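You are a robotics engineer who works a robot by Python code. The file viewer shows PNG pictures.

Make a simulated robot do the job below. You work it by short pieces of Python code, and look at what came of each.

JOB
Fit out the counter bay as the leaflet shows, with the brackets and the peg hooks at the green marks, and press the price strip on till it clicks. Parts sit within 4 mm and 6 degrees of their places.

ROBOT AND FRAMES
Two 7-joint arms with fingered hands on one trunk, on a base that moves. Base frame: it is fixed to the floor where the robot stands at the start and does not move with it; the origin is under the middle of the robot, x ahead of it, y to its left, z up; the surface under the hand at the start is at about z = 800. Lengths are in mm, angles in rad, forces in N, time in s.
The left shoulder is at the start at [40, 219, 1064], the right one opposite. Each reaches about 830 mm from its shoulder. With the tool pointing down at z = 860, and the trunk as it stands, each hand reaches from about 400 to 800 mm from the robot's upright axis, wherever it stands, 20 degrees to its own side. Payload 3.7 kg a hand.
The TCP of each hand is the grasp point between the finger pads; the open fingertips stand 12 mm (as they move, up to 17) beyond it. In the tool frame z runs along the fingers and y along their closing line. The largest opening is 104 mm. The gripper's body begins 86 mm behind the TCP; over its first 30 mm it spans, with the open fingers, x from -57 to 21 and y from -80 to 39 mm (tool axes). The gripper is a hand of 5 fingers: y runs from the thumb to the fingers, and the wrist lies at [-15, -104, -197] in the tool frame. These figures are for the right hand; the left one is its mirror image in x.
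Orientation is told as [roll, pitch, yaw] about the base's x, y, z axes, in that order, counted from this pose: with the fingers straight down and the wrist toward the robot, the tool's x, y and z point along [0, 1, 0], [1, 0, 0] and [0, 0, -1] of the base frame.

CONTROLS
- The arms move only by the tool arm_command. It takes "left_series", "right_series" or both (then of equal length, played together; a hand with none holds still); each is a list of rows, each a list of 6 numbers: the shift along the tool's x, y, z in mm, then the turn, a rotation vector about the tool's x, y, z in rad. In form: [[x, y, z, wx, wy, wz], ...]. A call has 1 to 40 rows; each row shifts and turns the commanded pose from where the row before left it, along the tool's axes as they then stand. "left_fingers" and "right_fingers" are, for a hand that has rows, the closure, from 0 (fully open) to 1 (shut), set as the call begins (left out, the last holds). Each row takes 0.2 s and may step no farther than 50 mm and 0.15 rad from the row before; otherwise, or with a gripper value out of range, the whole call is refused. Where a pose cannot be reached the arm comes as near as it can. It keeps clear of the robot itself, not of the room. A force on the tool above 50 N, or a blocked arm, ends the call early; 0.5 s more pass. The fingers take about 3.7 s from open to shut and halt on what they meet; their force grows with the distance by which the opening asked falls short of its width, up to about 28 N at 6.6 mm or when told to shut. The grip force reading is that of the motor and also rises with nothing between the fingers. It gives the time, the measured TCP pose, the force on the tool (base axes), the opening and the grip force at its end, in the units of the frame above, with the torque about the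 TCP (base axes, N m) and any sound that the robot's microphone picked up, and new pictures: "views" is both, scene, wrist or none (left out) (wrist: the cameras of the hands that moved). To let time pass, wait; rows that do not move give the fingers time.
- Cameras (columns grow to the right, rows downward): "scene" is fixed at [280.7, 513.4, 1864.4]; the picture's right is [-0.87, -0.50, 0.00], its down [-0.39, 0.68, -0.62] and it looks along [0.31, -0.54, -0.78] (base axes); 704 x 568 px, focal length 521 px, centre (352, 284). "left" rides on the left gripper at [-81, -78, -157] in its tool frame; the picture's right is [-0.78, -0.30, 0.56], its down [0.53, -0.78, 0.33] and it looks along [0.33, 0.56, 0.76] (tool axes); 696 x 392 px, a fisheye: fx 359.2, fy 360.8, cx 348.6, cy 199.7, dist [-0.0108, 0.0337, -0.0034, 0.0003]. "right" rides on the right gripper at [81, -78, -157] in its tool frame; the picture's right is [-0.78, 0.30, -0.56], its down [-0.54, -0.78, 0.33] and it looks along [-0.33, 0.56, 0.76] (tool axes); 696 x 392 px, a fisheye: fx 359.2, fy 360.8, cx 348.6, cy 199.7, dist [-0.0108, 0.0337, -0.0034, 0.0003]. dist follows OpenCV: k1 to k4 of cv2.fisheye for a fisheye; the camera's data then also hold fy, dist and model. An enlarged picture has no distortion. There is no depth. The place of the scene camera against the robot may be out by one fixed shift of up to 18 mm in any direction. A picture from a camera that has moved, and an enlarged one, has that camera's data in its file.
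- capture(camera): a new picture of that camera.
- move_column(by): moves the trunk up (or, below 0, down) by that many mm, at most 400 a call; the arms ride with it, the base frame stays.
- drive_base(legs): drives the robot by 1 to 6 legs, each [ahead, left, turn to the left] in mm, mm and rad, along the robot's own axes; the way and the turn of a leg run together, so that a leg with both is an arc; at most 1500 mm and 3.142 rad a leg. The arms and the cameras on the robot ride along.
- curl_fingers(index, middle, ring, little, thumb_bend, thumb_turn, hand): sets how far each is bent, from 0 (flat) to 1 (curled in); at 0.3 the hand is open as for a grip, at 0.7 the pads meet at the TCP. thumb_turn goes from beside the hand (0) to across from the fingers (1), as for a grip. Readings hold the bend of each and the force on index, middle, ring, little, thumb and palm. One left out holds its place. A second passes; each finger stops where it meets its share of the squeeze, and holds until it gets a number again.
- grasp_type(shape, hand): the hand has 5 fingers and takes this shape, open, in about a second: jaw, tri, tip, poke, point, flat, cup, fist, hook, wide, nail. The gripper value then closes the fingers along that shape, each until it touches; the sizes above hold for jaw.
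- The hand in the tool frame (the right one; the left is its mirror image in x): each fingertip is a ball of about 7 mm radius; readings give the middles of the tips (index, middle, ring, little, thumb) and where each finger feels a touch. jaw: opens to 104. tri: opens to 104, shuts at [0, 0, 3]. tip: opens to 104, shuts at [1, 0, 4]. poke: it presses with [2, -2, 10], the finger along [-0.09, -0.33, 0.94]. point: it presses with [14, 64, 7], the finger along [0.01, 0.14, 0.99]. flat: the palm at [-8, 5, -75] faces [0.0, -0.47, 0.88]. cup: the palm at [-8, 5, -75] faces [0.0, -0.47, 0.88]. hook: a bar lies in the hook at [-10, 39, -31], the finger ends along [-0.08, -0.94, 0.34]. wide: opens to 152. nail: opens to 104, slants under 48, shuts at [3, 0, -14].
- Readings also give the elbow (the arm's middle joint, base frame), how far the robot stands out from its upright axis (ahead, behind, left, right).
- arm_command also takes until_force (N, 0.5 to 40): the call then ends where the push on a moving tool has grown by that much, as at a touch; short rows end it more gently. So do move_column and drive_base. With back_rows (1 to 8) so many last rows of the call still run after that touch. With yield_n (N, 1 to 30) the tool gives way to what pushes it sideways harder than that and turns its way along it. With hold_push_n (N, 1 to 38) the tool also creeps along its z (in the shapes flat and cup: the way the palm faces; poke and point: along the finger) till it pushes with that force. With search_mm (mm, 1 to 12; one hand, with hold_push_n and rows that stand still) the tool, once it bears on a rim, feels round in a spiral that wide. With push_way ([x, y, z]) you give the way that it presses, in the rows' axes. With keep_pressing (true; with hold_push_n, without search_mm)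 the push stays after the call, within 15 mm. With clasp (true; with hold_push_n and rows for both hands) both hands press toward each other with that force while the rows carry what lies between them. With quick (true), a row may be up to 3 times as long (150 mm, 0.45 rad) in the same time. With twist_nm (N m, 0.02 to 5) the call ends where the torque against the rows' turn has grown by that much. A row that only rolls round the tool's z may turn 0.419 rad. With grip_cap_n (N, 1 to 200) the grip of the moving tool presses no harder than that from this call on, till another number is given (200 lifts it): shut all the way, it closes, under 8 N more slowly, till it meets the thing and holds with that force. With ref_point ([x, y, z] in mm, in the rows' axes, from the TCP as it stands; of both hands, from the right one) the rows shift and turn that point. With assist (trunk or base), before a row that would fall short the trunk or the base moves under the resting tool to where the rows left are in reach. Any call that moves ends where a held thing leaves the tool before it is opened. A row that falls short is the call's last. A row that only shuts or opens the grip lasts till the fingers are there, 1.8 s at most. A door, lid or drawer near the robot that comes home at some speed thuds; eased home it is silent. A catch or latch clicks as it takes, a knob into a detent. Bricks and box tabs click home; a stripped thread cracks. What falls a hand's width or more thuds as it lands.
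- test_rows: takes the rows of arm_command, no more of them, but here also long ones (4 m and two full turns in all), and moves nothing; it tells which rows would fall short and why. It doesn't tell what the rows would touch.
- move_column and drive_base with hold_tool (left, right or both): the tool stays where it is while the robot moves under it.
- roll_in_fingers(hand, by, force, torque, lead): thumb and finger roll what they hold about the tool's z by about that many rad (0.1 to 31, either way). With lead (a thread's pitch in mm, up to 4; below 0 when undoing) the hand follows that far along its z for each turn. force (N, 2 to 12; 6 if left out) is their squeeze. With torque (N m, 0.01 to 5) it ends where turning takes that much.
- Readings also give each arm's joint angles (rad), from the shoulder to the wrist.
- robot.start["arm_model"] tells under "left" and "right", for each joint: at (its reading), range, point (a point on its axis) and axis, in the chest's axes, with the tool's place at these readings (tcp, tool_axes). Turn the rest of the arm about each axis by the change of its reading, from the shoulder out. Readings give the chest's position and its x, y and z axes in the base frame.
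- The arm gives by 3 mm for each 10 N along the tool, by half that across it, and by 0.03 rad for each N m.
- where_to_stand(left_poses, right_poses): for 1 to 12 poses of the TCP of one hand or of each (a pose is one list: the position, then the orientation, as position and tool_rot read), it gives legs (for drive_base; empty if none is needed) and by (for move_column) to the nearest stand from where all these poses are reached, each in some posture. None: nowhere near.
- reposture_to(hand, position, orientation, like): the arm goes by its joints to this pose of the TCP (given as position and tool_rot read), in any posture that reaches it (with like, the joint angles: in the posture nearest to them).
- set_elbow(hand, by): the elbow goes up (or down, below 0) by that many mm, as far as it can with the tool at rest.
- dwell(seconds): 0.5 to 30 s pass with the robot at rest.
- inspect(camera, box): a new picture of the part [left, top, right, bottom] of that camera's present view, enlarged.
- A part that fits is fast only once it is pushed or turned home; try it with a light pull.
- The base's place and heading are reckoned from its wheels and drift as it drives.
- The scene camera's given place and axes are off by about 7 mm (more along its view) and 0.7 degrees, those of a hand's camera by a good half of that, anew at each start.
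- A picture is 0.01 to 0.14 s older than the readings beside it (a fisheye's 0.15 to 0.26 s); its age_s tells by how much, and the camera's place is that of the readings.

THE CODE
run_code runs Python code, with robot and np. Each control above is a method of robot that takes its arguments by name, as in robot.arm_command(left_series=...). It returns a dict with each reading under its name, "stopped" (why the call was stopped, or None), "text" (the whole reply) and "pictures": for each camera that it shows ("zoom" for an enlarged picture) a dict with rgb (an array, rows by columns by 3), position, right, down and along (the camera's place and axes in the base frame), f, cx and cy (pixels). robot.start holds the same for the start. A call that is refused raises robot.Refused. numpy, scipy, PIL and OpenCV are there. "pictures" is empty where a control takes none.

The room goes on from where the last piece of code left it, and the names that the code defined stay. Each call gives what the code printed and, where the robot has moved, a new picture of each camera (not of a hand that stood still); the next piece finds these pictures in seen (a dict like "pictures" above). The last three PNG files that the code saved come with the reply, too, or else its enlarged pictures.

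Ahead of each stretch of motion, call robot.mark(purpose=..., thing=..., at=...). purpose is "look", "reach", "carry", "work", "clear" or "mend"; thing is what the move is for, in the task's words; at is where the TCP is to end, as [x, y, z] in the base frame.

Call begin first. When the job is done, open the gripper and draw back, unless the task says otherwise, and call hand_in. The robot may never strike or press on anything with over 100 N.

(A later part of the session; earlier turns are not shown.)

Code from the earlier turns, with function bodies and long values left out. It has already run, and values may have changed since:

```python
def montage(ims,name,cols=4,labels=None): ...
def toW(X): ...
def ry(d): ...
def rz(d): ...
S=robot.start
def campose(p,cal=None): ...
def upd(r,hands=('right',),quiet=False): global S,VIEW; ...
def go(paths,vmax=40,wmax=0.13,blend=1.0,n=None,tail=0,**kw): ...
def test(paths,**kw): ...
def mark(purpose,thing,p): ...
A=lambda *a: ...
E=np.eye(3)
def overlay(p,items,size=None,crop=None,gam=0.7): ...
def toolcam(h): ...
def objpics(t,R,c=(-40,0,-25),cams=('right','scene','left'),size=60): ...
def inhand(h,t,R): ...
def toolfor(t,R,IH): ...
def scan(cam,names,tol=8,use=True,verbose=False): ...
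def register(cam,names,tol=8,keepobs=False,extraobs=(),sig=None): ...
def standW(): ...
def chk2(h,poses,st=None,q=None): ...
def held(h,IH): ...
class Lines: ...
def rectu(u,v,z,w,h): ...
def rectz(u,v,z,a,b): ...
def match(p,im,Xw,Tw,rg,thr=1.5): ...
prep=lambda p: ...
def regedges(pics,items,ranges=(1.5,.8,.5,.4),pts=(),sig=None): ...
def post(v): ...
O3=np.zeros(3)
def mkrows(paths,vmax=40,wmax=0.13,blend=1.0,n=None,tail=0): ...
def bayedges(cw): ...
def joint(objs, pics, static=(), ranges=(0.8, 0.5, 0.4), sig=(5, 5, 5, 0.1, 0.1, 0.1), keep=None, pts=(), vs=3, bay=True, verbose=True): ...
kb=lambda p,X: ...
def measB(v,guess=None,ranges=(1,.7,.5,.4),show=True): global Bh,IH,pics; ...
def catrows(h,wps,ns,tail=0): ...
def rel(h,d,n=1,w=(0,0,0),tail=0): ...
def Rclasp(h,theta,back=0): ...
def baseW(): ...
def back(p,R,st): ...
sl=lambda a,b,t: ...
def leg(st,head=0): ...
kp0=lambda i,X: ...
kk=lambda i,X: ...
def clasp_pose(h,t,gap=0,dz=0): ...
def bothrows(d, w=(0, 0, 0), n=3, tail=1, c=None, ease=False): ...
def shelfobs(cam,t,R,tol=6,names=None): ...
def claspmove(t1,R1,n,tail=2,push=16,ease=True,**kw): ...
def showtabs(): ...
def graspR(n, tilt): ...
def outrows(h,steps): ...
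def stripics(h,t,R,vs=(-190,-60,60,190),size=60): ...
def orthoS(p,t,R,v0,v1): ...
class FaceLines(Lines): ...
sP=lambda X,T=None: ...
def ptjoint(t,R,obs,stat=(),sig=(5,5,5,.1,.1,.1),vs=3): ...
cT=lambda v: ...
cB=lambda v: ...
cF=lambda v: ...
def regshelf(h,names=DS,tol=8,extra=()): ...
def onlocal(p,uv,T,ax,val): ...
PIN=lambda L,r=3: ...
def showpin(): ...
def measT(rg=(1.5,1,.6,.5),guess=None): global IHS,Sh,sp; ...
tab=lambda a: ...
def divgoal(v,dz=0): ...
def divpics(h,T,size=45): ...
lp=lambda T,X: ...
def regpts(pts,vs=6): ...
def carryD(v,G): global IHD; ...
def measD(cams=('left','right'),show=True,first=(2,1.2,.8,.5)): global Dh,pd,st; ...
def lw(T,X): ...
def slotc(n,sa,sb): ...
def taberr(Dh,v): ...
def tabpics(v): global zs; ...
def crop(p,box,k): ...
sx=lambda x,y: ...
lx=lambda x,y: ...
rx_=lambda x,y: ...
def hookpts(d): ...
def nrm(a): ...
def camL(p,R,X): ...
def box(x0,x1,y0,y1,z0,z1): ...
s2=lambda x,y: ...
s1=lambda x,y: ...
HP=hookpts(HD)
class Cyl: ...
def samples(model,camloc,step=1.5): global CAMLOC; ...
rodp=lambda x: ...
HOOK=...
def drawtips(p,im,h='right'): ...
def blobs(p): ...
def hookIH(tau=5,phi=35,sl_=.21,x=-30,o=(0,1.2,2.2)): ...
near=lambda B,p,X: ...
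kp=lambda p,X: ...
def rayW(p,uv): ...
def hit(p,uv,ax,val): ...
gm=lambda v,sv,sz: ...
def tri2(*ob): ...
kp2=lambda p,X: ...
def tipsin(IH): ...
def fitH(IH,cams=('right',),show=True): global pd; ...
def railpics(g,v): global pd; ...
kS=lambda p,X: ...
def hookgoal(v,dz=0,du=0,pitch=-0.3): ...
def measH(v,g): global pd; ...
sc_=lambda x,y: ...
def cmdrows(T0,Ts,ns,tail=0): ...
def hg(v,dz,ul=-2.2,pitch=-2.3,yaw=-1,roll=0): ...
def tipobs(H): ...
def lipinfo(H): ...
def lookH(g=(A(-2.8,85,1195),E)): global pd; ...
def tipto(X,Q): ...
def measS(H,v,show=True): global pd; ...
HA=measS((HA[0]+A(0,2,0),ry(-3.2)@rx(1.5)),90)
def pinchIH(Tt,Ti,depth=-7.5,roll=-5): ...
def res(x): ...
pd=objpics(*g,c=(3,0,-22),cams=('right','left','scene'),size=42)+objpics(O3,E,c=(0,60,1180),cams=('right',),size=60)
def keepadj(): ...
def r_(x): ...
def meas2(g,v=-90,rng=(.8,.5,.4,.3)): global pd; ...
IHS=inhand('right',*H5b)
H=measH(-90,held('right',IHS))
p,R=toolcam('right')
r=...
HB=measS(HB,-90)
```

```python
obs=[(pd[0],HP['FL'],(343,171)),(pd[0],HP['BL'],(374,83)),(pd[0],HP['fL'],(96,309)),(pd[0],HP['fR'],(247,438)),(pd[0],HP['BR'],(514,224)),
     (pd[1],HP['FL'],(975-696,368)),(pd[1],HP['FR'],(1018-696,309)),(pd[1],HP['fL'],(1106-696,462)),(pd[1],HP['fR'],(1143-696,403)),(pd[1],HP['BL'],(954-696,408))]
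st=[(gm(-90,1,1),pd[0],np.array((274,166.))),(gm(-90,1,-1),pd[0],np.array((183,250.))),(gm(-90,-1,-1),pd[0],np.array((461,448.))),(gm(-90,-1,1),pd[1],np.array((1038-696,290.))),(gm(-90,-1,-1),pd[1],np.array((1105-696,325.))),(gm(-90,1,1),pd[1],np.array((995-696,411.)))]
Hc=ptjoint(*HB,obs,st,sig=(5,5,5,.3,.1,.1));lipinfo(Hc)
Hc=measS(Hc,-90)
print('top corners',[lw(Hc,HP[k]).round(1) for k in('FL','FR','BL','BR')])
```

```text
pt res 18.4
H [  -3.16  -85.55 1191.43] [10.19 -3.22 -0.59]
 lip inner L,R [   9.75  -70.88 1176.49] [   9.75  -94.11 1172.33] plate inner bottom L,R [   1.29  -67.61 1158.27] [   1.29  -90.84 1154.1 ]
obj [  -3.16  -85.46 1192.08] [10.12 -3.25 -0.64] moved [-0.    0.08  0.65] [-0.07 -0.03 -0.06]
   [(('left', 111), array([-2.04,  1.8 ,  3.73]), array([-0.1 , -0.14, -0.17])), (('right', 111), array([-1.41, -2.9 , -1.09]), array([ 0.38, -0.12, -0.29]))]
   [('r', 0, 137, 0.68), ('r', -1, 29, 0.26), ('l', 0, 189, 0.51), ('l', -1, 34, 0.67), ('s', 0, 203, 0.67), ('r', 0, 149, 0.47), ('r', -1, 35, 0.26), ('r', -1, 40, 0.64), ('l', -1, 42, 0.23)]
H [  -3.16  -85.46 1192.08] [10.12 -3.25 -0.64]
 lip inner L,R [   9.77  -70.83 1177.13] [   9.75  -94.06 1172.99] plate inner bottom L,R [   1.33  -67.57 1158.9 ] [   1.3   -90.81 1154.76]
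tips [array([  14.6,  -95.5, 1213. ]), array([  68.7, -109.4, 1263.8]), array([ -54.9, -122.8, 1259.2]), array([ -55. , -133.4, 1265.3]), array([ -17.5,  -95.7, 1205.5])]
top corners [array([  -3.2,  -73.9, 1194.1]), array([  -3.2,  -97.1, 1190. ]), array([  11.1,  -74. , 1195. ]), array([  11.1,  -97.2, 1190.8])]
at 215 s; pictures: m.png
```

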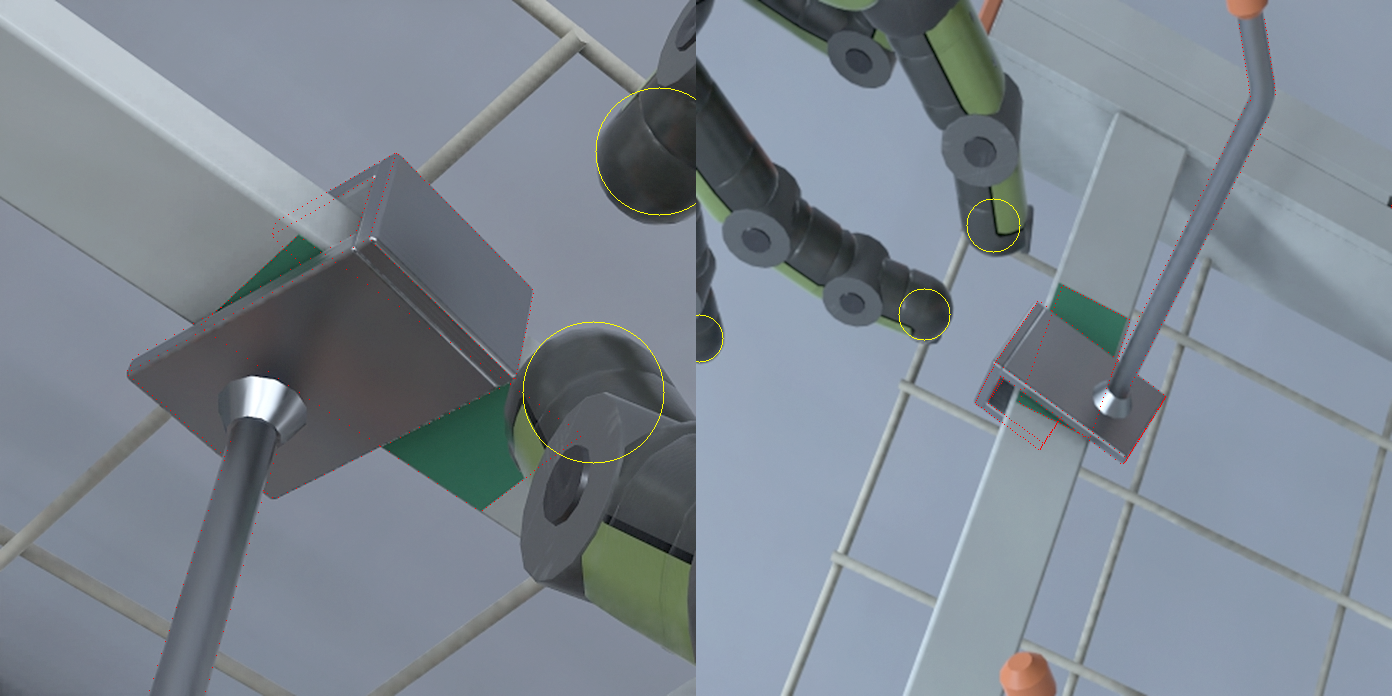

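```python
p,R=toolcam('right');tip=R@np.array(S['right_fingertips'][0])
w=[(A(5,-76,1210)-tip,R),(A(4.3,-71.3,1204.5)-tip,R),(A(4.3,-71.3,1194.5)-tip,R)]
mark('mend','peg hook',A(4.3,-77,1196.5)-tip)
r=robot.arm_command(right_series=catrows('right',w,[4,2,6],tail=2),until_force=2.5);upd(r,['right'])
Hd=(A(-3.1,-85,1189.9),ry(-3.2))
lookH(Hd)
Hd=measS(Hd,-90)
```

```text
t 217.7 stopped: None ["right joints allow a turn about the tool's z of: [1.571, -1.745]"]
  right W [ -31.78  -80.75 1185.7 ] rpy [ -4.51 -23.54   0.93] F [ 0.01 -0.1   0.7 ] T [-0.01 -0.01 -0.01] w 17.9 grip 0.7 [0.8, 0.0, 0.0, 0.0, 0.0, 0.0] q [ 1.68  0.42 -1.41  1.49  0.69 -1.31  1.08]
touch [array([   6.3,  -72.2, 1190.3]), None, None, None, None] [0.48, 0.0, 1.0, 1.0, 0.79, 1.0]
tips [array([   3.9,  -71.6, 1196.2]), array([  58.6,  -84.8, 1246.9]), array([ -65. ,  -98.4, 1242.1]), array([ -65.1, -108.9, 1248.2]), array([ -27.5,  -71.2, 1188.4])]
obj [  -3.39  -84.16 1189.81] [-0.14 -3.07 -0.39] moved [-0.29  0.84 -0.09] [-0.14  0.13 -0.4 ]
   [(('left', 112), array([-1.86,  1.49,  3.18]), array([-0.16, -0.17, -0.14])), (('right', 112), array([-0.25, -3.02, -0.62]), array([ 0.24, -0.21, -0.11]))]
   [('r', 0, 113, 1.17), ('r', -1, 30, 0.61), ('l', 0, 173, 0.69), ('l', -1, 36, 0.29), ('s', 0, 194, 0.72), ('r', 0, 133, 0.76), ('r', -1, 36, 0.46), ('r', -1, 38, 0.5), ('l', -1, 41, 0.24)]
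H [  -3.39  -84.16 1189.81] [-0.14 -3.07 -0.39]
 lip inner L,R [   9.54  -72.5  1172.44] [   9.37  -96.1  1172.5 ] plate inner bottom L,R [   1.02  -72.48 1153.96] [   0.85  -96.08 1154.02]
tips [array([   4. ,  -72.6, 1196.3]), array([  58.9,  -86.1, 1246.9]), array([ -64.8,  -99.4, 1242.2]), array([ -64.9, -110. , 1248.3]), array([ -27.4,  -72.1, 1188.5])]
at 218 s; pictures: scene, right, m.png
```

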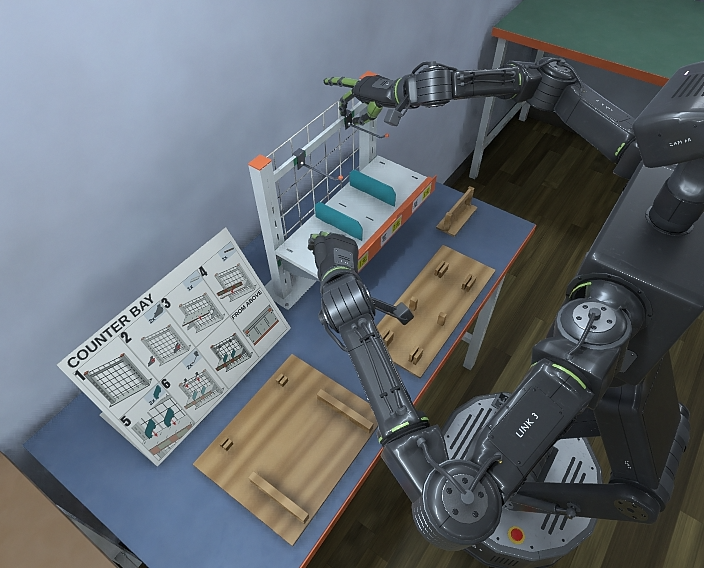

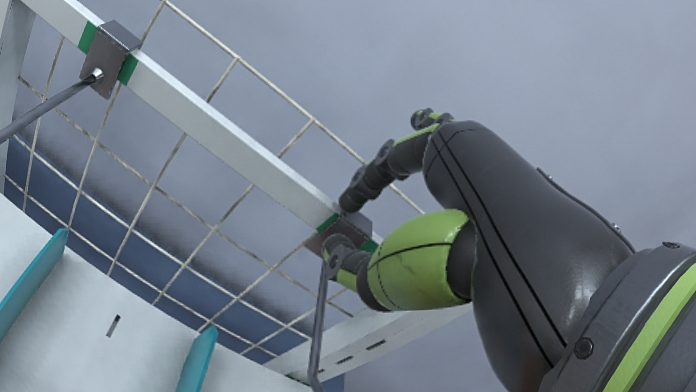

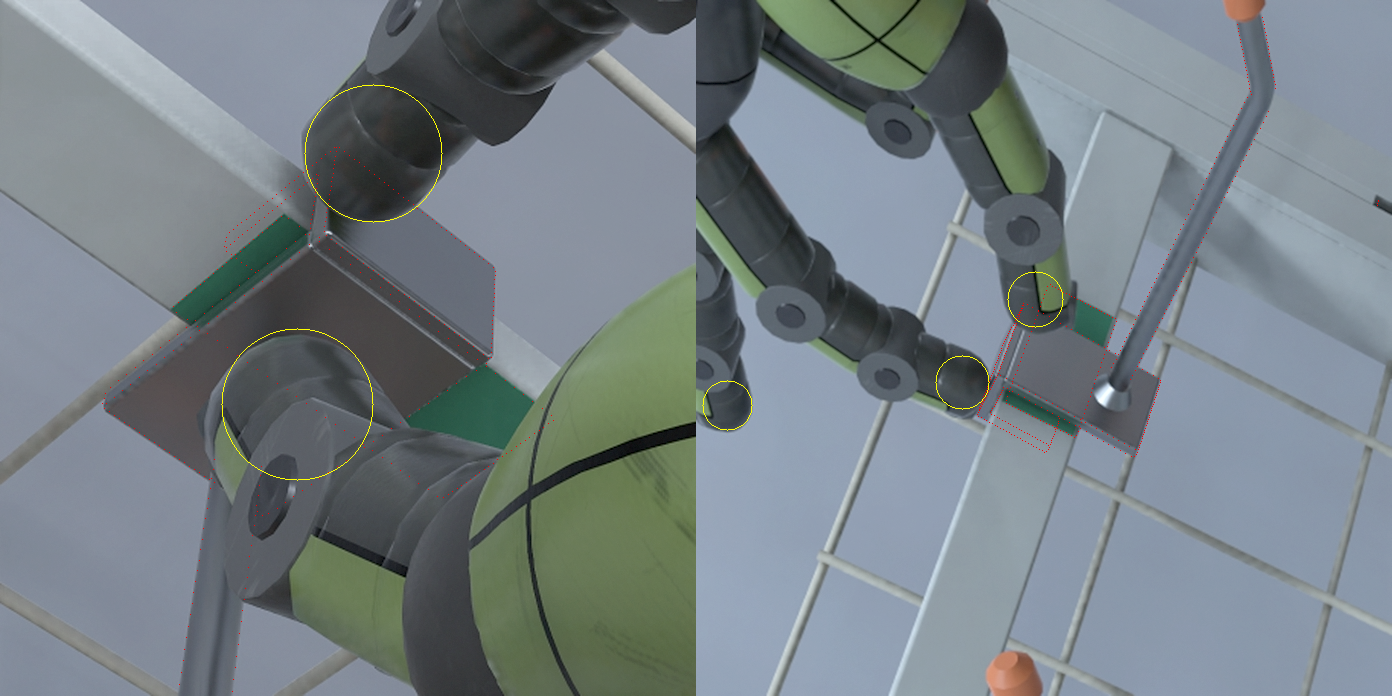

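```python
p,R=toolcam('right')
r=robot.arm_command(right_series=catrows('right',[(p+A(0,-0.3,-0.8),R),(p+A(0,-6.5,-1.0),R)],[1,5],tail=2),until_force=8);upd(r,['right'])
He=(A(-3.2,-89.3,1189.8),ry(-3.1))
keepadj();pt,Rt=toolcam('right');print((pt+Rt@np.array(S['right_fingertips'][0])))
He=measS(He,-90)
```

```text
t 219.8 stopped: None ["right joints allow a turn about the tool's z of: [1.571, -1.745]"]
  right W [ -33.2   -88.18 1186.71] rpy [ -4.51 -23.83   0.75] F [0.69 1.27 3.  ] T [ 0.02 -0.12  0.03] w 17.5 grip 1.9 [3.5, 0.0, 0.0, 0.0, 0.0, 0.1] q [ 1.7   0.44 -1.44  1.5   0.71 -1.29  1.09]
[   5.45  -77.41 1196.65]
obj [  -3.04  -87.74 1190.29] [ 0.1  -0.84 -0.36] moved [0.16 1.56 0.49] [ 0.11  2.26 -0.36]
   [(('left', 113), array([-1.8 ,  1.09,  2.88]), array([-0.13, -0.16, -0.26])), (('right', 113), array([ 0.71, -2.54, -1.  ]), array([ 0.32, -0.19, -0.04]))]
   [('r', 0, 105, 0.72), ('r', -1, 33, 1.44), ('l', 0, 166, 0.56), ('l', -1, 35, 0.73), ('s', 0, 164, 0.57), ('r', 0, 117, 0.59), ('r', -1, 40, 0.67), ('r', -1, 42, 0.48), ('l', -1, 40, 0.27)]
H [  -3.04  -87.74 1190.29] [ 0.1  -0.84 -0.36]
 lip inner L,R [   9.2   -75.98 1172.49] [   9.05  -99.58 1172.45] plate inner bottom L,R [  -0.04  -75.89 1154.35] [  -0.19  -99.49 1154.31]
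tips [array([   5.1,  -78.2, 1197.4]), array([  59.3,  -93. , 1248. ]), array([ -64.4, -105.8, 1242.5]), array([ -64.5, -116.4, 1248.6]), array([ -26.1,  -79.8, 1189.5])]
at 220 s; pictures: scene, right, m.png
```

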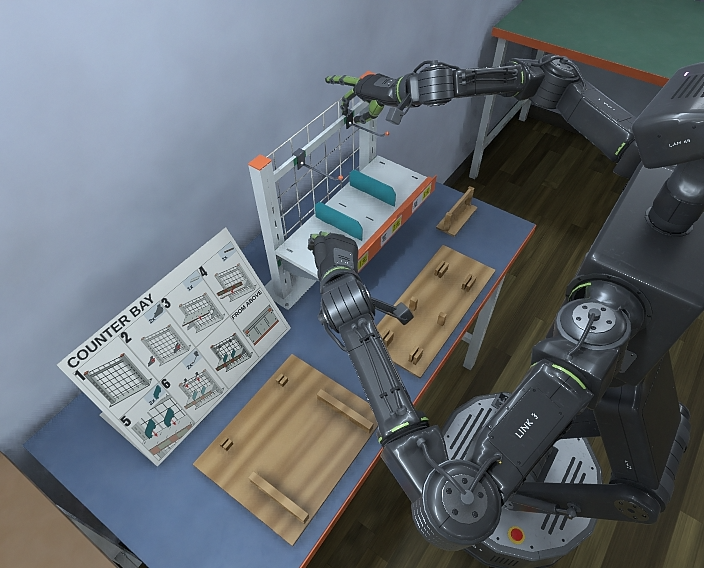

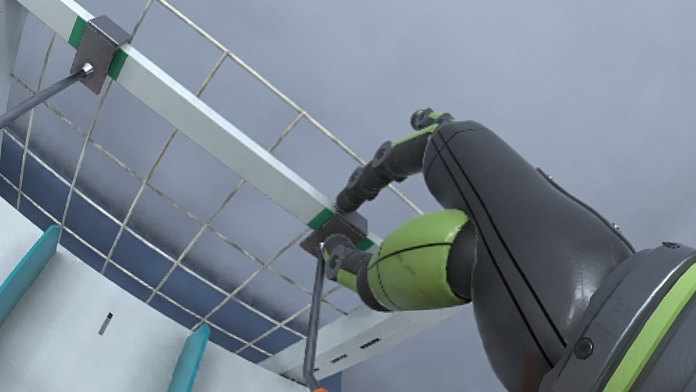

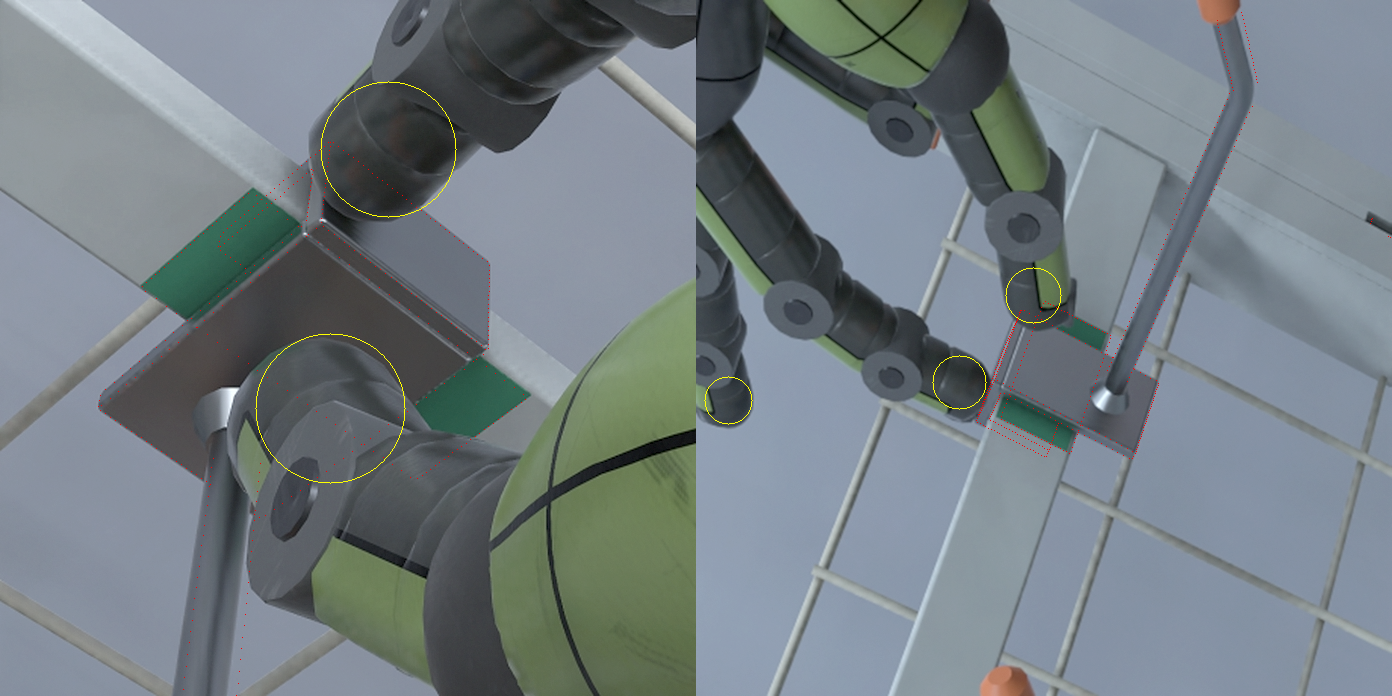

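```python
r=robot.arm_command(right_series=rel('right',(0,-2.3,0),2,tail=2),until_force=8);upd(r,['right'])
He=measS((He[0]+A(0,-2.1,-0.3),He[1]),-90)
```

```text
t 221.1 stopped: None ["right joints allow a turn about the tool's z of: [1.571, -1.745]"]
  right W [ -33.25  -88.89 1185.21] rpy [ -4.51 -23.83   0.75] F [0.42 0.94 4.1 ] T [ 0.02 -0.15  0.06] w 17.8 grip 1.4 [3.7, 0.0, 0.1, 0.0, 0.1, 0.1] q [ 1.7   0.45 -1.44  1.51  0.71 -1.29  1.09]
obj [  -2.85  -90.14 1190.18] [-1.29 -0.98 -0.81] moved [ 0.19 -0.31  0.19] [-1.39 -0.13 -0.47]
   [(('left', 114), array([0.01, 0.67, 1.96]), array([-0.07, -0.16, -0.2 ])), (('right', 114), array([ 0.74, -2.01, -1.35]), array([0.21, 0.05, 0.06]))]
   [('r', 0, 94, 1.04), ('r', -1, 36, 0.72), ('l', 0, 171, 0.77), ('l', -1, 41, 0.82), ('s', 0, 173, 0.66), ('r', 0, 102, 0.94), ('r', -1, 41, 0.45), ('r', -1, 39, 0.18), ('l', -1, 37, 0.26)]
H [  -2.85  -90.14 1190.18] [-1.29 -0.98 -0.81]
 lip inner L,R [   9.53  -78.93 1172.13] [   9.18 -102.52 1172.66] plate inner bottom L,R [   0.33  -79.2  1153.97] [  -0.01 -102.79 1154.51]
tips [array([   3.9,  -79.8, 1197.5]), array([  57.9,  -93.7, 1248.1]), array([ -65.8, -106.4, 1242.7]), array([ -65.9, -117. , 1248.8]), array([ -27.5,  -80.4, 1189.6])]
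at 221 s; pictures: scene, m.png
```

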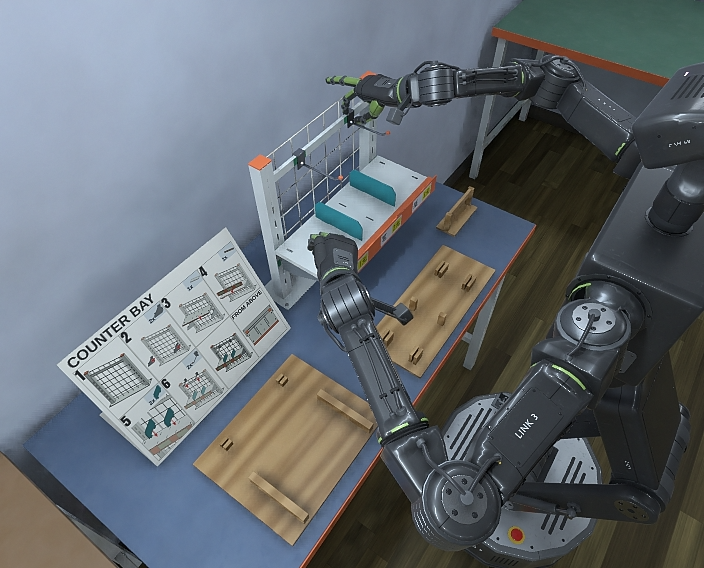

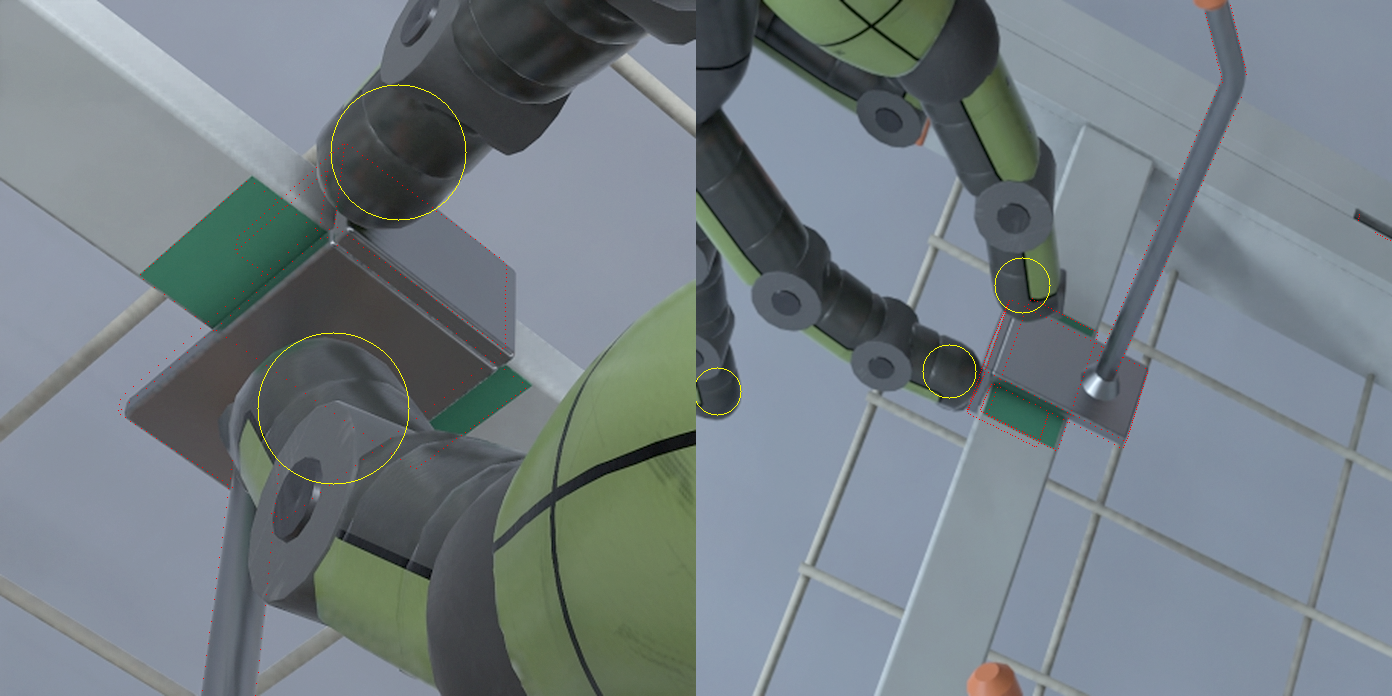

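```python
p,R=toolcam('right')
mark('clear','peg hook',A(-220,-190,1215))
P={'right':[(p+A(0,0,32),R),(A(-115,-115,1230),R)]}
test(P)
r=go(P,vmax=30,blend=0.6,tail=2)
keepadj()
He=measS((A(-3.1,-90.6,1189.9),ry(-3.0)),-90)
```

```text
every row is in reach
right fingertips at the last pose, as now bent (base frame): [[739.0, -383.0, 1235.0], [793.0, -399.0, 1285.0], [668.0, -402.0, 1280.0], [666.0, -413.0, 1285.0], [707.0, -379.0, 1227.0]]
t 223.2 stopped: None ["right joints allow a turn about the tool's z of: [2.443, -2.793]"]
  right W [-117.65 -119.11 1225.74] rpy [ -4.63 -23.6    0.87] F [-0.33  0.27  0.1 ] T [ 0.01 -0.02 -0.05] w 17.9 grip 0.0 [0.1, 0.0, 0.0, 0.0, 0.0, 0.0] q [ 1.78  0.63 -1.36  1.85  0.82 -1.5   1.14]
   err [-2.65 -4.11 -4.26] [-0.19  0.35 -0.  ]
obj [  -3.56  -90.32 1190.24] [-2.46 -2.59 -0.52] moved [-0.46  0.28  0.34] [-2.46  0.42 -0.64]
   [(('left', 115), array([0.02, 1.05, 1.4 ]), array([-0.14, -0.2 , -0.11])), (('right', 115), array([ 2.25, -2.14, -0.67]), array([ 0.02,  0.07, -0.  ]))]
   [('r', 0, 52, 0.52), ('r', -1, 24, 0.41), ('l', 0, 129, 0.89), ('l', -1, 44, 0.58), ('s', 0, 197, 0.59), ('r', 0, 55, 0.61), ('r', -1, 26, 0.7), ('r', -1, 26, 0.5), ('l', -1, 36, 0.15)]
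H [  -3.56  -90.32 1190.24] [-2.46 -2.59 -0.52]
 lip inner L,R [   9.27  -79.42 1172.3 ] [   9.01 -103.   1173.32] plate inner bottom L,R [   0.58  -80.12 1153.91] [   0.32 -103.69 1154.92]
tips [array([ -81.2, -113.9, 1239.3]), array([ -27.5, -128.3, 1288.8]), array([-151.3, -140.4, 1284.3]), array([-151.4, -151. , 1290.3]), array([-113.1, -114.8, 1230.8])]
at 223 s; pictures: scene, right, m.png
```

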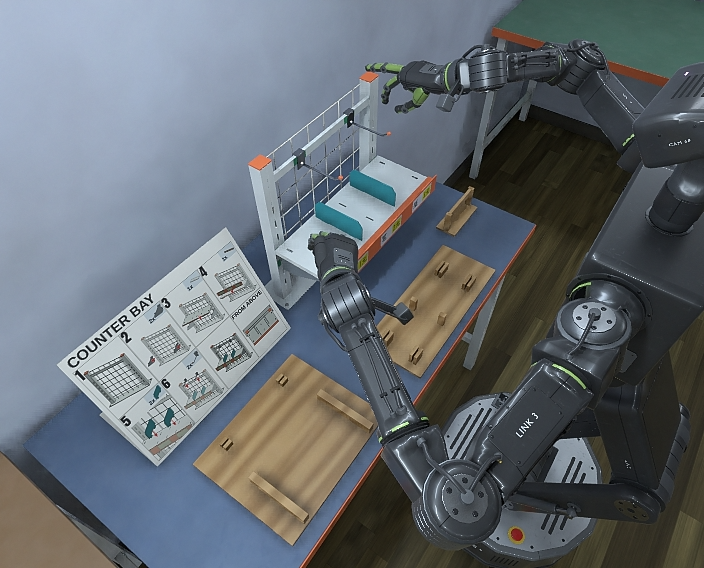

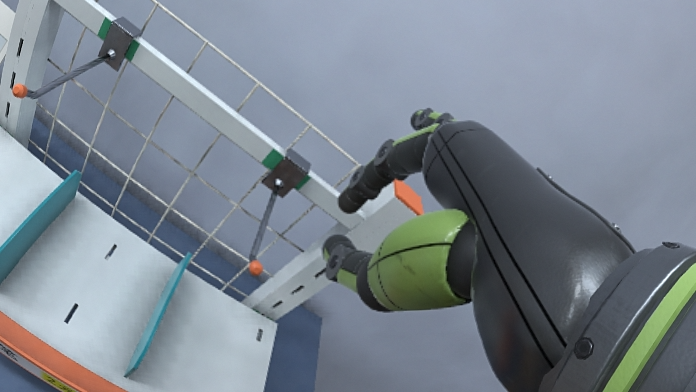

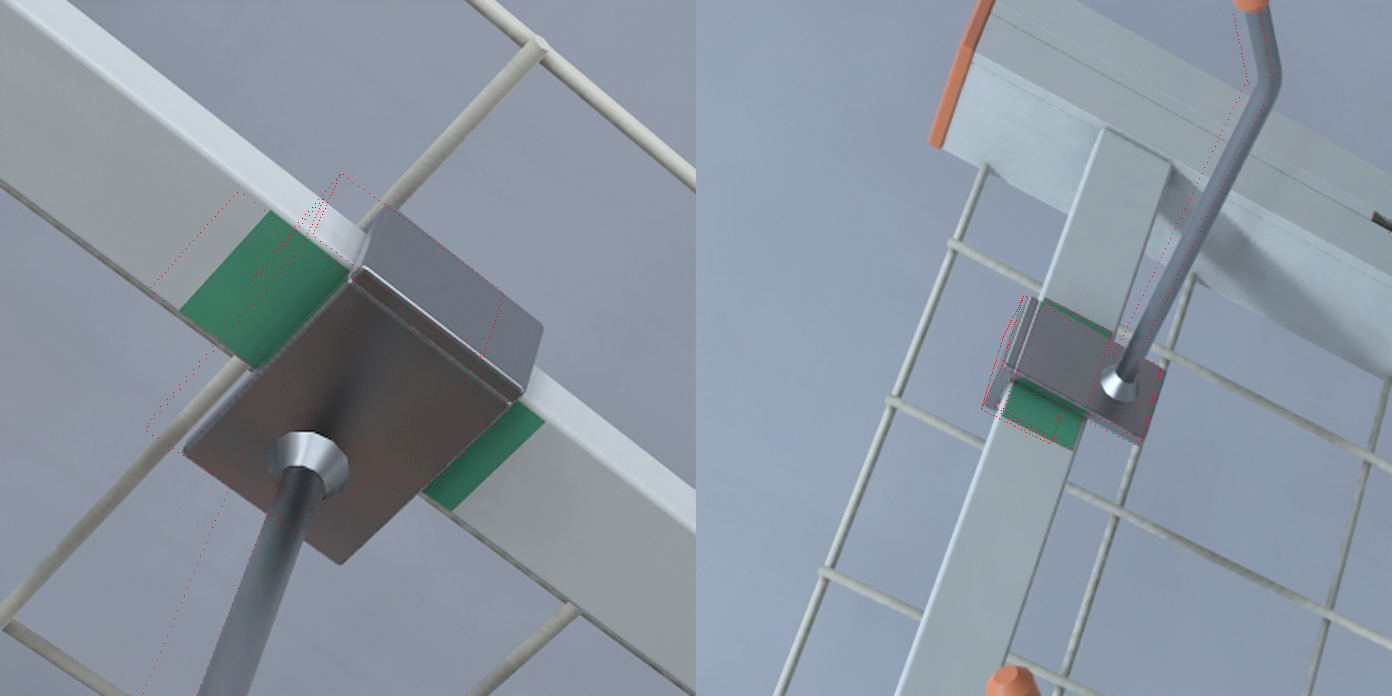

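```python
obs=[(pd[0],HP['FL'],(361,266)),(pd[0],HP['BL'],(386,205)),(pd[0],HP['fL'],(183,454)),(pd[0],HP['fR'],(340,566)),(pd[0],HP['BR'],(545,325)),(pd[0],HP['FR'],(524,392)),
     (pd[1],HP['fL'],(1141-696,440)),(pd[1],HP['fR'],(1163-696,369)),(pd[1],HP['FR'],(1029-696,296)),(pd[1],HP['BL'],(985-696,404))]
st=[(gm(-90,1,1),pd[0],np.array((272,209.))),(gm(-90,1,-1),pd[0],np.array((178,312.))),(gm(-90,-1,-1),pd[0],np.array((452,512.))),(gm(-90,-1,1),pd[0],np.array((546,421.))),(gm(-90,1,1),pd[1],np.array((1002-696,416.))),(gm(-90,1,-1),pd[1],np.array((1072-696,450.)))]
Hf=ptjoint(*He,obs,st,sig=(2,5,2,.1,.1,.1));lipinfo(Hf)
HB=measS((Hf[0],Hf[1]),-90)
import shutil;shutil.copy('m.png','m1.png')
HA2=joint([(HOOK,*HA)],(pa:=objpics(*HA,c=(3,0,-12),cams=('right','left','scene'),size=36))+pd[:2],ranges=(1.2,.8,.5,.4,.3),sig=(.5,3,1,.05,.01,.02))[0];lipinfo(HA2)
montage([overlay(p,[(HOOK,*HA2),(bayedges(toW(campose(p)[0])),O3,E)]) for p in pa[:2]],'m.png',2)
```

```text
pt res 4.2
H [  -2.83  -92.59 1189.59] [-0.48 -2.77 -0.27]
 lip inner L,R [   9.99  -81.   1172.09] [   9.87 -104.6  1172.29] plate inner bottom L,R [   1.37  -81.11 1153.65] [   1.24 -104.71 1153.85]
obj [  -3.11  -92.45 1189.79] [-0.21 -3.06 -0.42] moved [-0.28  0.14  0.19] [ 0.26 -0.29 -0.14]
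   [(('left', 115), array([-2.5 ,  1.22,  2.1 ]), array([-0.05, -0.03, -0.06])), (('right', 115), array([-1.62, -3.77,  1.45]), array([0.19, 0.06, 0.15]))]
   [('r', 0, 147, 0.84), ('r', -1, 31, 0.37), ('l', 0, 190, 0.57), ('l', -1, 35, 0.52), ('s', 0, 197, 0.6), ('r', 0, 127, 0.26), ('r', -1, 38, 0.76), ('r', -1, 16, 0.66), ('l', -1, 41, 0.24)]
H [  -3.11  -92.45 1189.79] [-0.21 -3.06 -0.42]
 lip inner L,R [   9.82  -80.82 1172.4 ] [   9.65 -104.41 1172.49] plate inner bottom L,R [   1.3   -80.82 1153.92] [   1.12 -104.42 1154.01]
tips [array([ -78.3, -110.6, 1236.9]), array([ -24.7, -125. , 1286.6]), array([-148.5, -137.3, 1281.6]), array([-148.7, -147.9, 1287.7]), array([-110.3, -111.5, 1228.4])]
obj [  -2.35   88.78 1189.25] [-1.27 -2.99 -1.48] moved [ 0.65 -0.36 -0.78] [-0.45 -0.1  -0.32]
   [(('left', 115), array([-2.27,  0.6 ,  1.54]), array([-0.11, -0.06, -0.13])), (('right', 115), array([-1.54, -4.37,  1.22]), array([ 0.16,  0.16, -0.16]))]
   [('r', 0, 100, 0.53), ('r', -1, 14, 0.73), ('l', 0, 168, 1.05), ('l', -1, 35, 0.24), ('s', 0, 188, 0.81), ('r', -1, 35, 0.66), ('l', -1, 35, 0.49)]
H [  -2.35   88.78 1189.25] [-1.27 -2.99 -1.48]
 lip inner L,R [  10.78   99.85 1171.64] [  10.15   76.26 1172.16] plate inner bottom L,R [   2.23   99.67 1153.17] [   1.59   76.08 1153.7 ]
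at 223 s; pictures: m1.png, m.png
```

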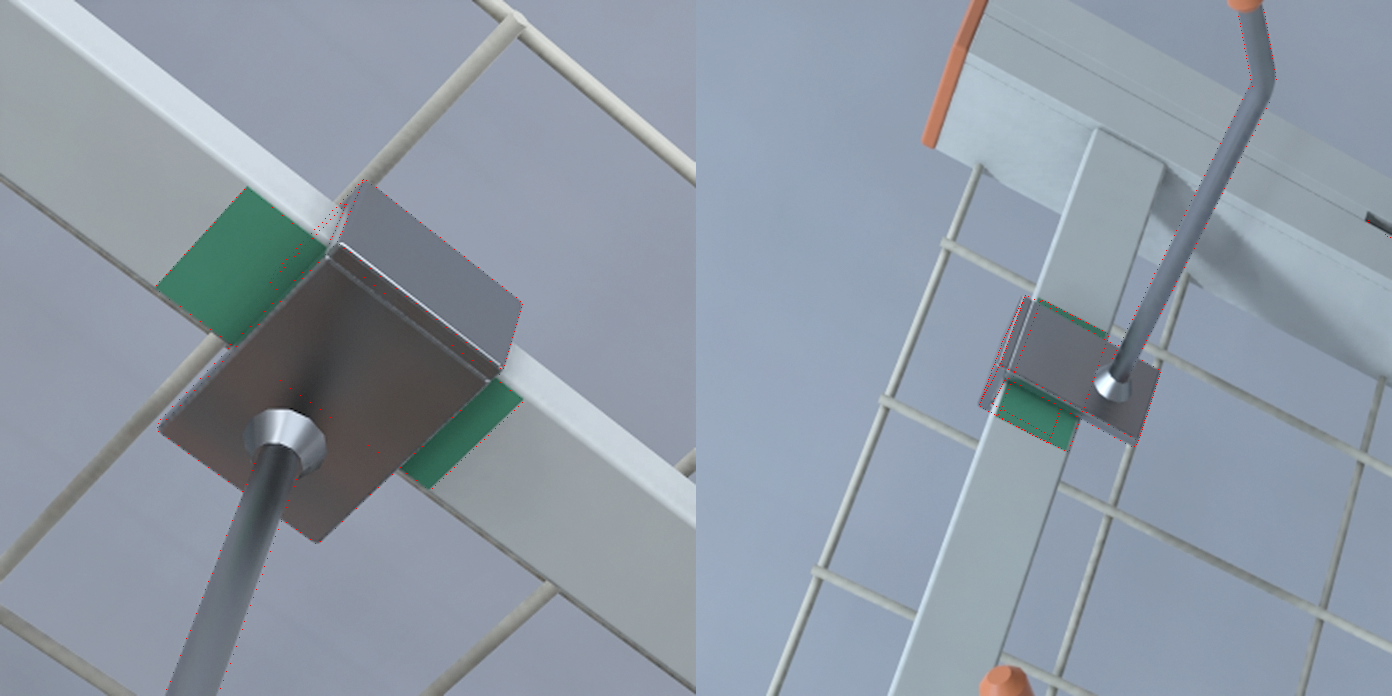

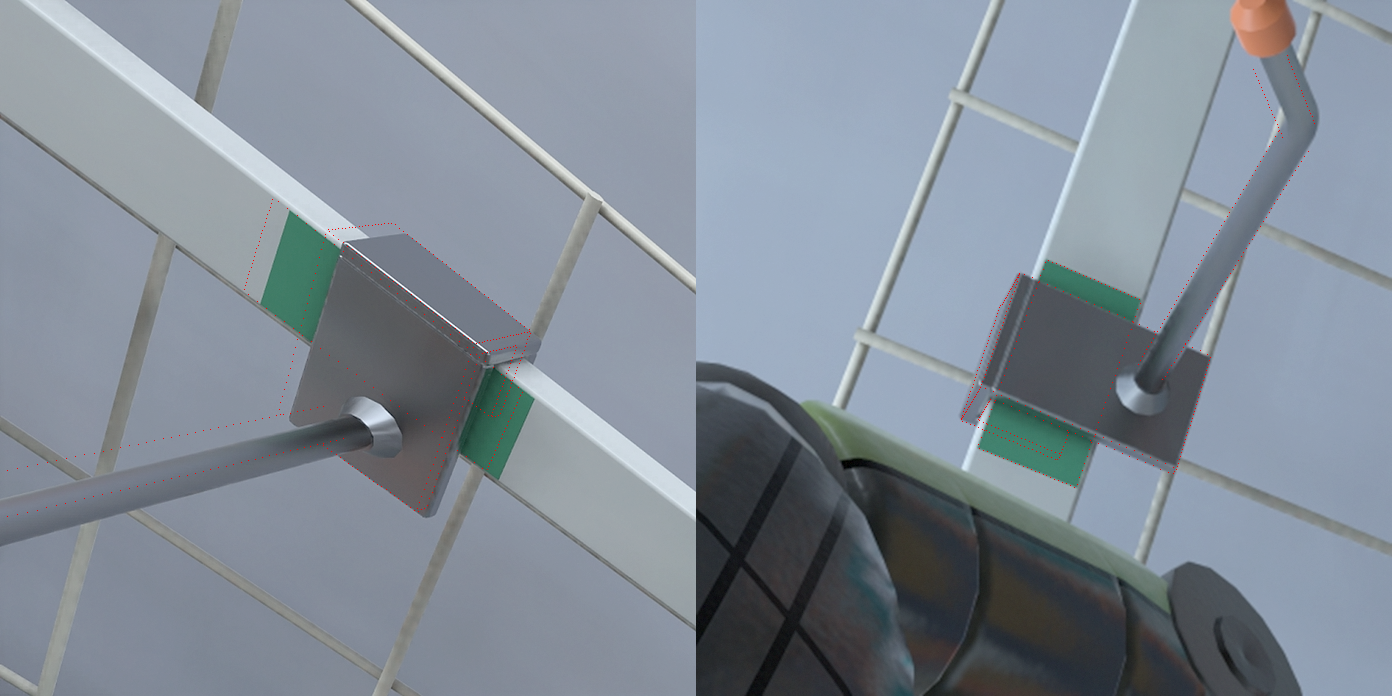

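```python
p,R=toolcam('right');tip=R@np.array(S['right_fingertips'][0])
mark('mend','peg hook',A(4.5,-107,1195)-tip)
r=go({'right':[(A(-8,-113,1218)-tip,R),(A(4.5,-114,1199)-tip,R)]},vmax=25,blend=0.8,tail=2)
keepadj()
pd=objpics(*HB,c=(3,0,-12),cams=('right','left'),size=36)
montage([drawtips(q,overlay(q,[(HOOK,*HB),(bayedges(toW(campose(q)[0])),O3,E)])) for q in pd[:2]],'m.png',2)
```

```text
t 225.0 stopped: None ["right joints allow a turn about the tool's z of: [1.745, -1.92]"]
  right W [ -35.26 -122.24 1187.53] rpy [ -4.63 -23.48   0.81] F [ 0.01 -0.1   0.1 ] T [ 0.03 -0.04 -0.02] w 17.9 grip 0.0 [0.1, 0.0, 0.0, 0.0, 0.0, 0.0] q [ 1.69  0.53 -1.41  1.55  0.73 -1.27  1.05]
   err [-4.83 -1.86 -0.69] [0.19 0.21 0.05]
at 225 s; pictures: scene, right, m.png
```

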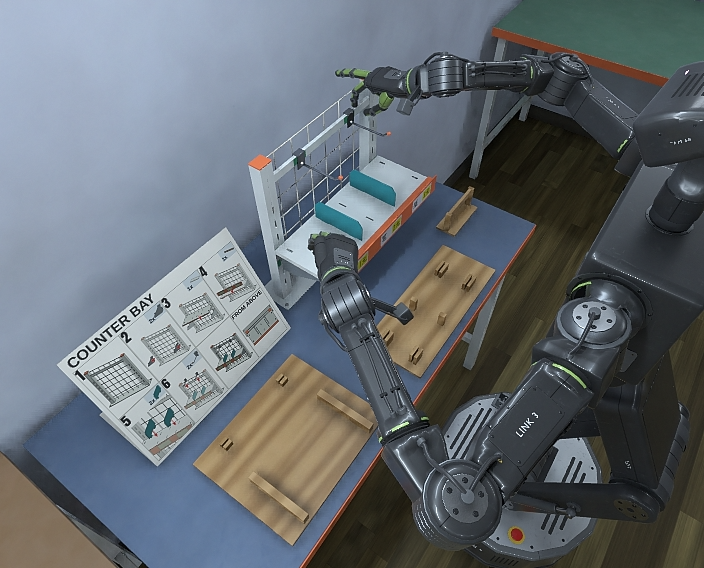

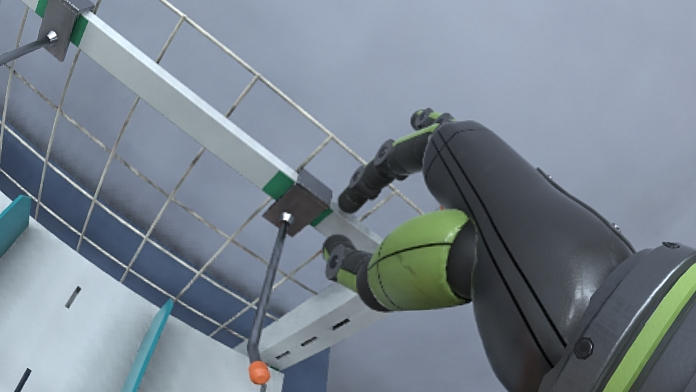

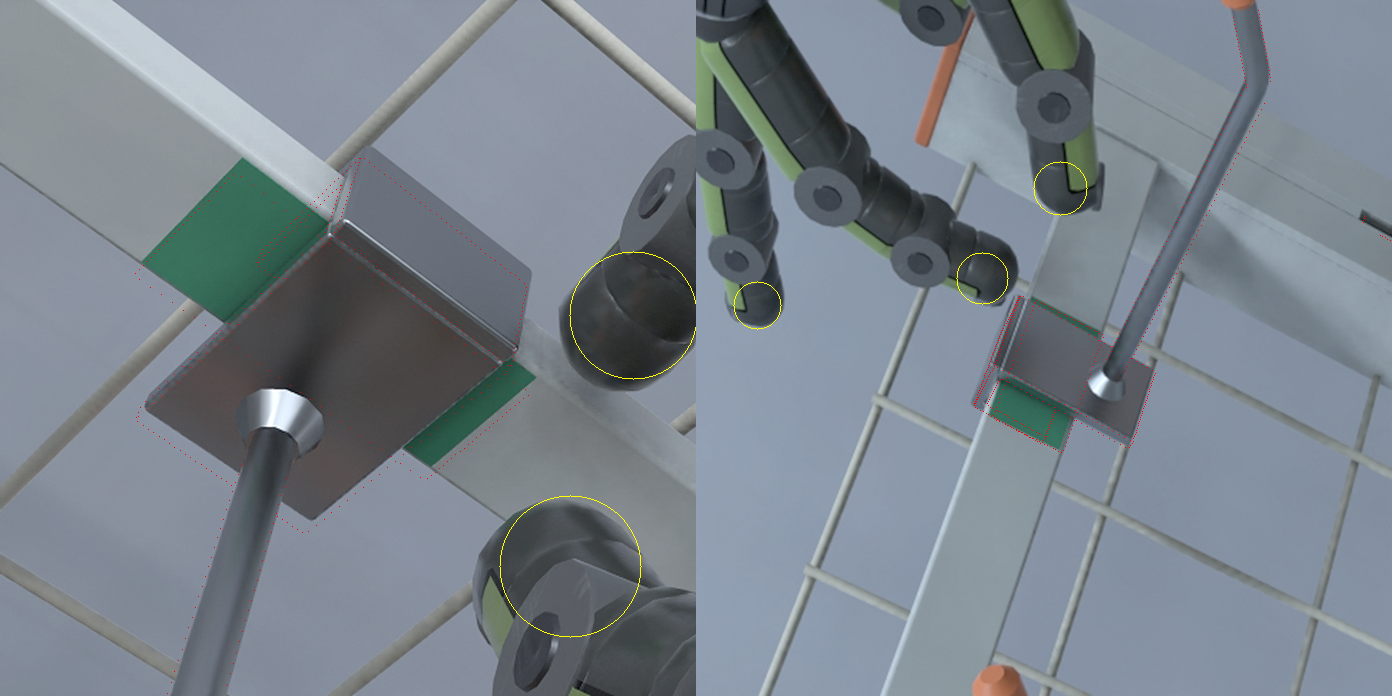

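```python
obs=[(pd[0],HP['FL'],(341,221)),(pd[0],HP['BL'],(368,144)),(pd[0],HP['fL'],(144,408)),(pd[0],HP['fR'],(313,521)),(pd[0],HP['BR'],(533,272)),(pd[0],HP['FR'],(518,349))]
st=[(gm(-90,1,1),pd[0],np.array((243,157.))),(gm(-90,1,-1),pd[0],np.array((142,263.))),(gm(-90,-1,-1),pd[0],np.array((433,466.))),(gm(-90,-1,1),pd[0],np.array((537,376.)))]
Hf=ptjoint(*HB,obs,st,sig=(.1,.1,.1,.001,.001,.001))
Hf=measS(HB,-90)
```

```text
pt res 2.9
obj [  -3.32  -92.34 1189.81] [-0.32 -3.05 -0.49] moved [-0.22  0.12  0.02] [-0.11  0.01 -0.07]
   [(('left', 116), array([-2.4 ,  1.27,  2.35]), array([-0.05, -0.04, -0.08])), (('right', 116), array([-2.22, -2.68,  1.16]), array([ 0.18,  0.14, -0.  ]))]
   [('r', 0, 133, 0.47), ('r', -1, 31, 0.36), ('l', 0, 184, 0.5), ('l', -1, 36, 0.75), ('s', 0, 201, 0.65), ('r', 0, 124, 0.24), ('r', -1, 31, 0.26), ('r', -1, 18, 0.63), ('l', -1, 41, 0.27)]
H [  -3.32  -92.34 1189.81] [-0.32 -3.05 -0.49]
 lip inner L,R [   9.62  -80.75 1172.4 ] [   9.41 -104.35 1172.53] plate inner bottom L,R [   1.09  -80.78 1153.92] [   0.88 -104.37 1154.05]
tips [array([   4.3, -113.1, 1197.7]), array([  57.9, -127.4, 1247.4]), array([ -65.8, -139.8, 1242.6]), array([ -66. , -150.3, 1248.6]), array([ -27.7, -114.1, 1189.2])]
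at 225 s; pictures: m.png
```

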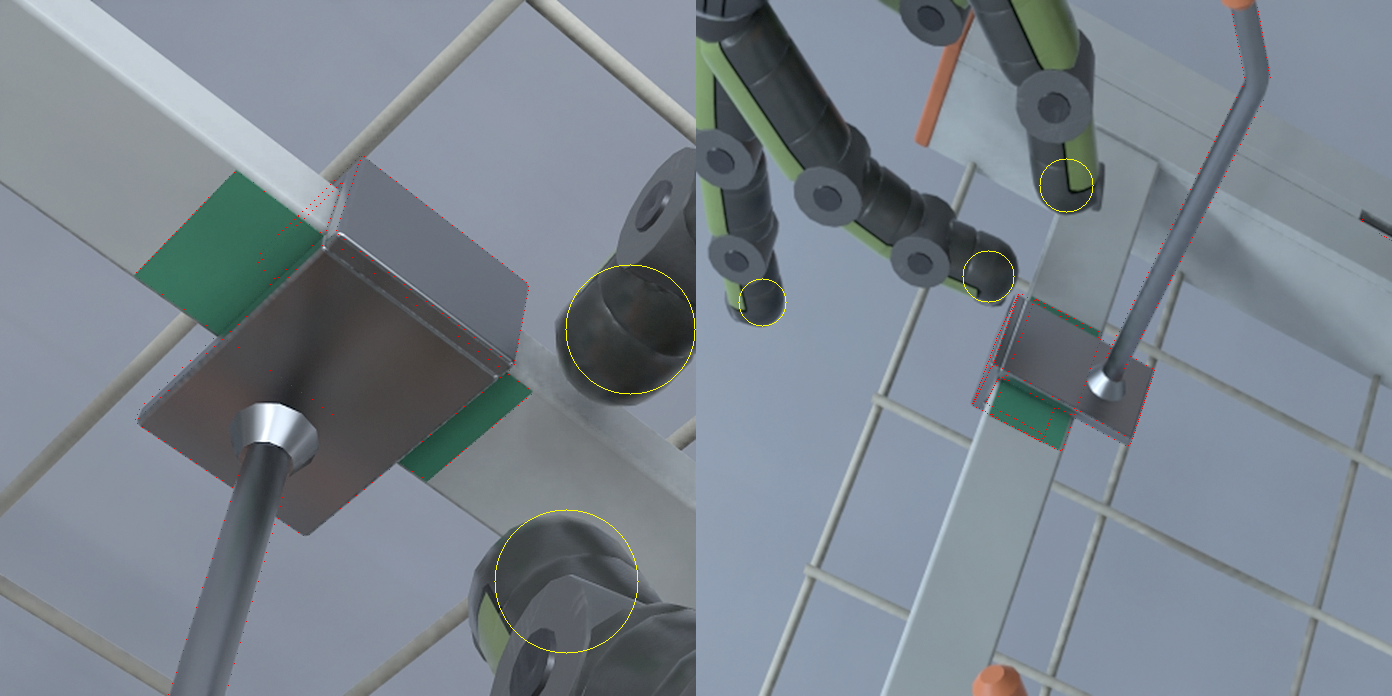

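```python
p,R=toolcam('right')
r=robot.arm_command(right_series=catrows('right',[(p+A(0,1.2,-2.8),R),(p+A(0,5.8,-2.8),R)],[2,4],tail=2),until_force=4);upd(r,['right'])
Hg=measS((HB[0]+A(0,1.8,0),HB[1]),-90)
```

```text
t 227.0 stopped: None ["right joints allow a turn about the tool's z of: [1.745, -1.92]"]
  right W [ -33.82 -118.82 1184.73] rpy [ -4.63 -23.48   0.81] F [0.9  0.08 0.2 ] T [-0.02 -0.   -0.01] w 18.0 grip 0.7 [0.1, 0.1, 0.1, 0.0, 0.0, 0.1] q [ 1.68  0.52 -1.42  1.54  0.72 -1.28  1.05]
obj [  -3.74  -91.06 1190.62] [-0.82 -2.87 -1.4 ] moved [-0.63 -0.41  0.84] [-0.61  0.19 -1.01]
   [(('left', 117), array([-1.68,  0.81,  1.21]), array([-0.12, -0.09, -0.29])), (('right', 117), array([-1.39, -2.75,  0.36]), array([ 0.09, -0.1 , -0.06]))]
   [('r', 0, 89, 0.62), ('r', -1, 35, 0.17), ('l', 0, 173, 0.74), ('l', -1, 36, 0.41), ('s', 0, 193, 0.62), ('r', 0, 103, 0.64), ('r', -1, 36, 0.22), ('r', -1, 20, 0.57), ('l', -1, 36, 0.31)]
H [  -3.74  -91.06 1190.62] [-0.82 -2.87 -1.4 ]
 lip inner L,R [   9.34  -79.84 1173.07] [   8.74 -103.43 1173.41] plate inner bottom L,R [   0.75  -79.89 1154.62] [   0.15 -103.48 1154.96]
tips [array([   5. , -108.3, 1195.9]), array([  58.8, -122.5, 1245.5]), array([ -64.9, -135.2, 1240.9]), array([ -65. , -145.8, 1246.9]), array([ -26.9, -109.4, 1187.5])]
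at 227 s; pictures: scene, right, m.png
```

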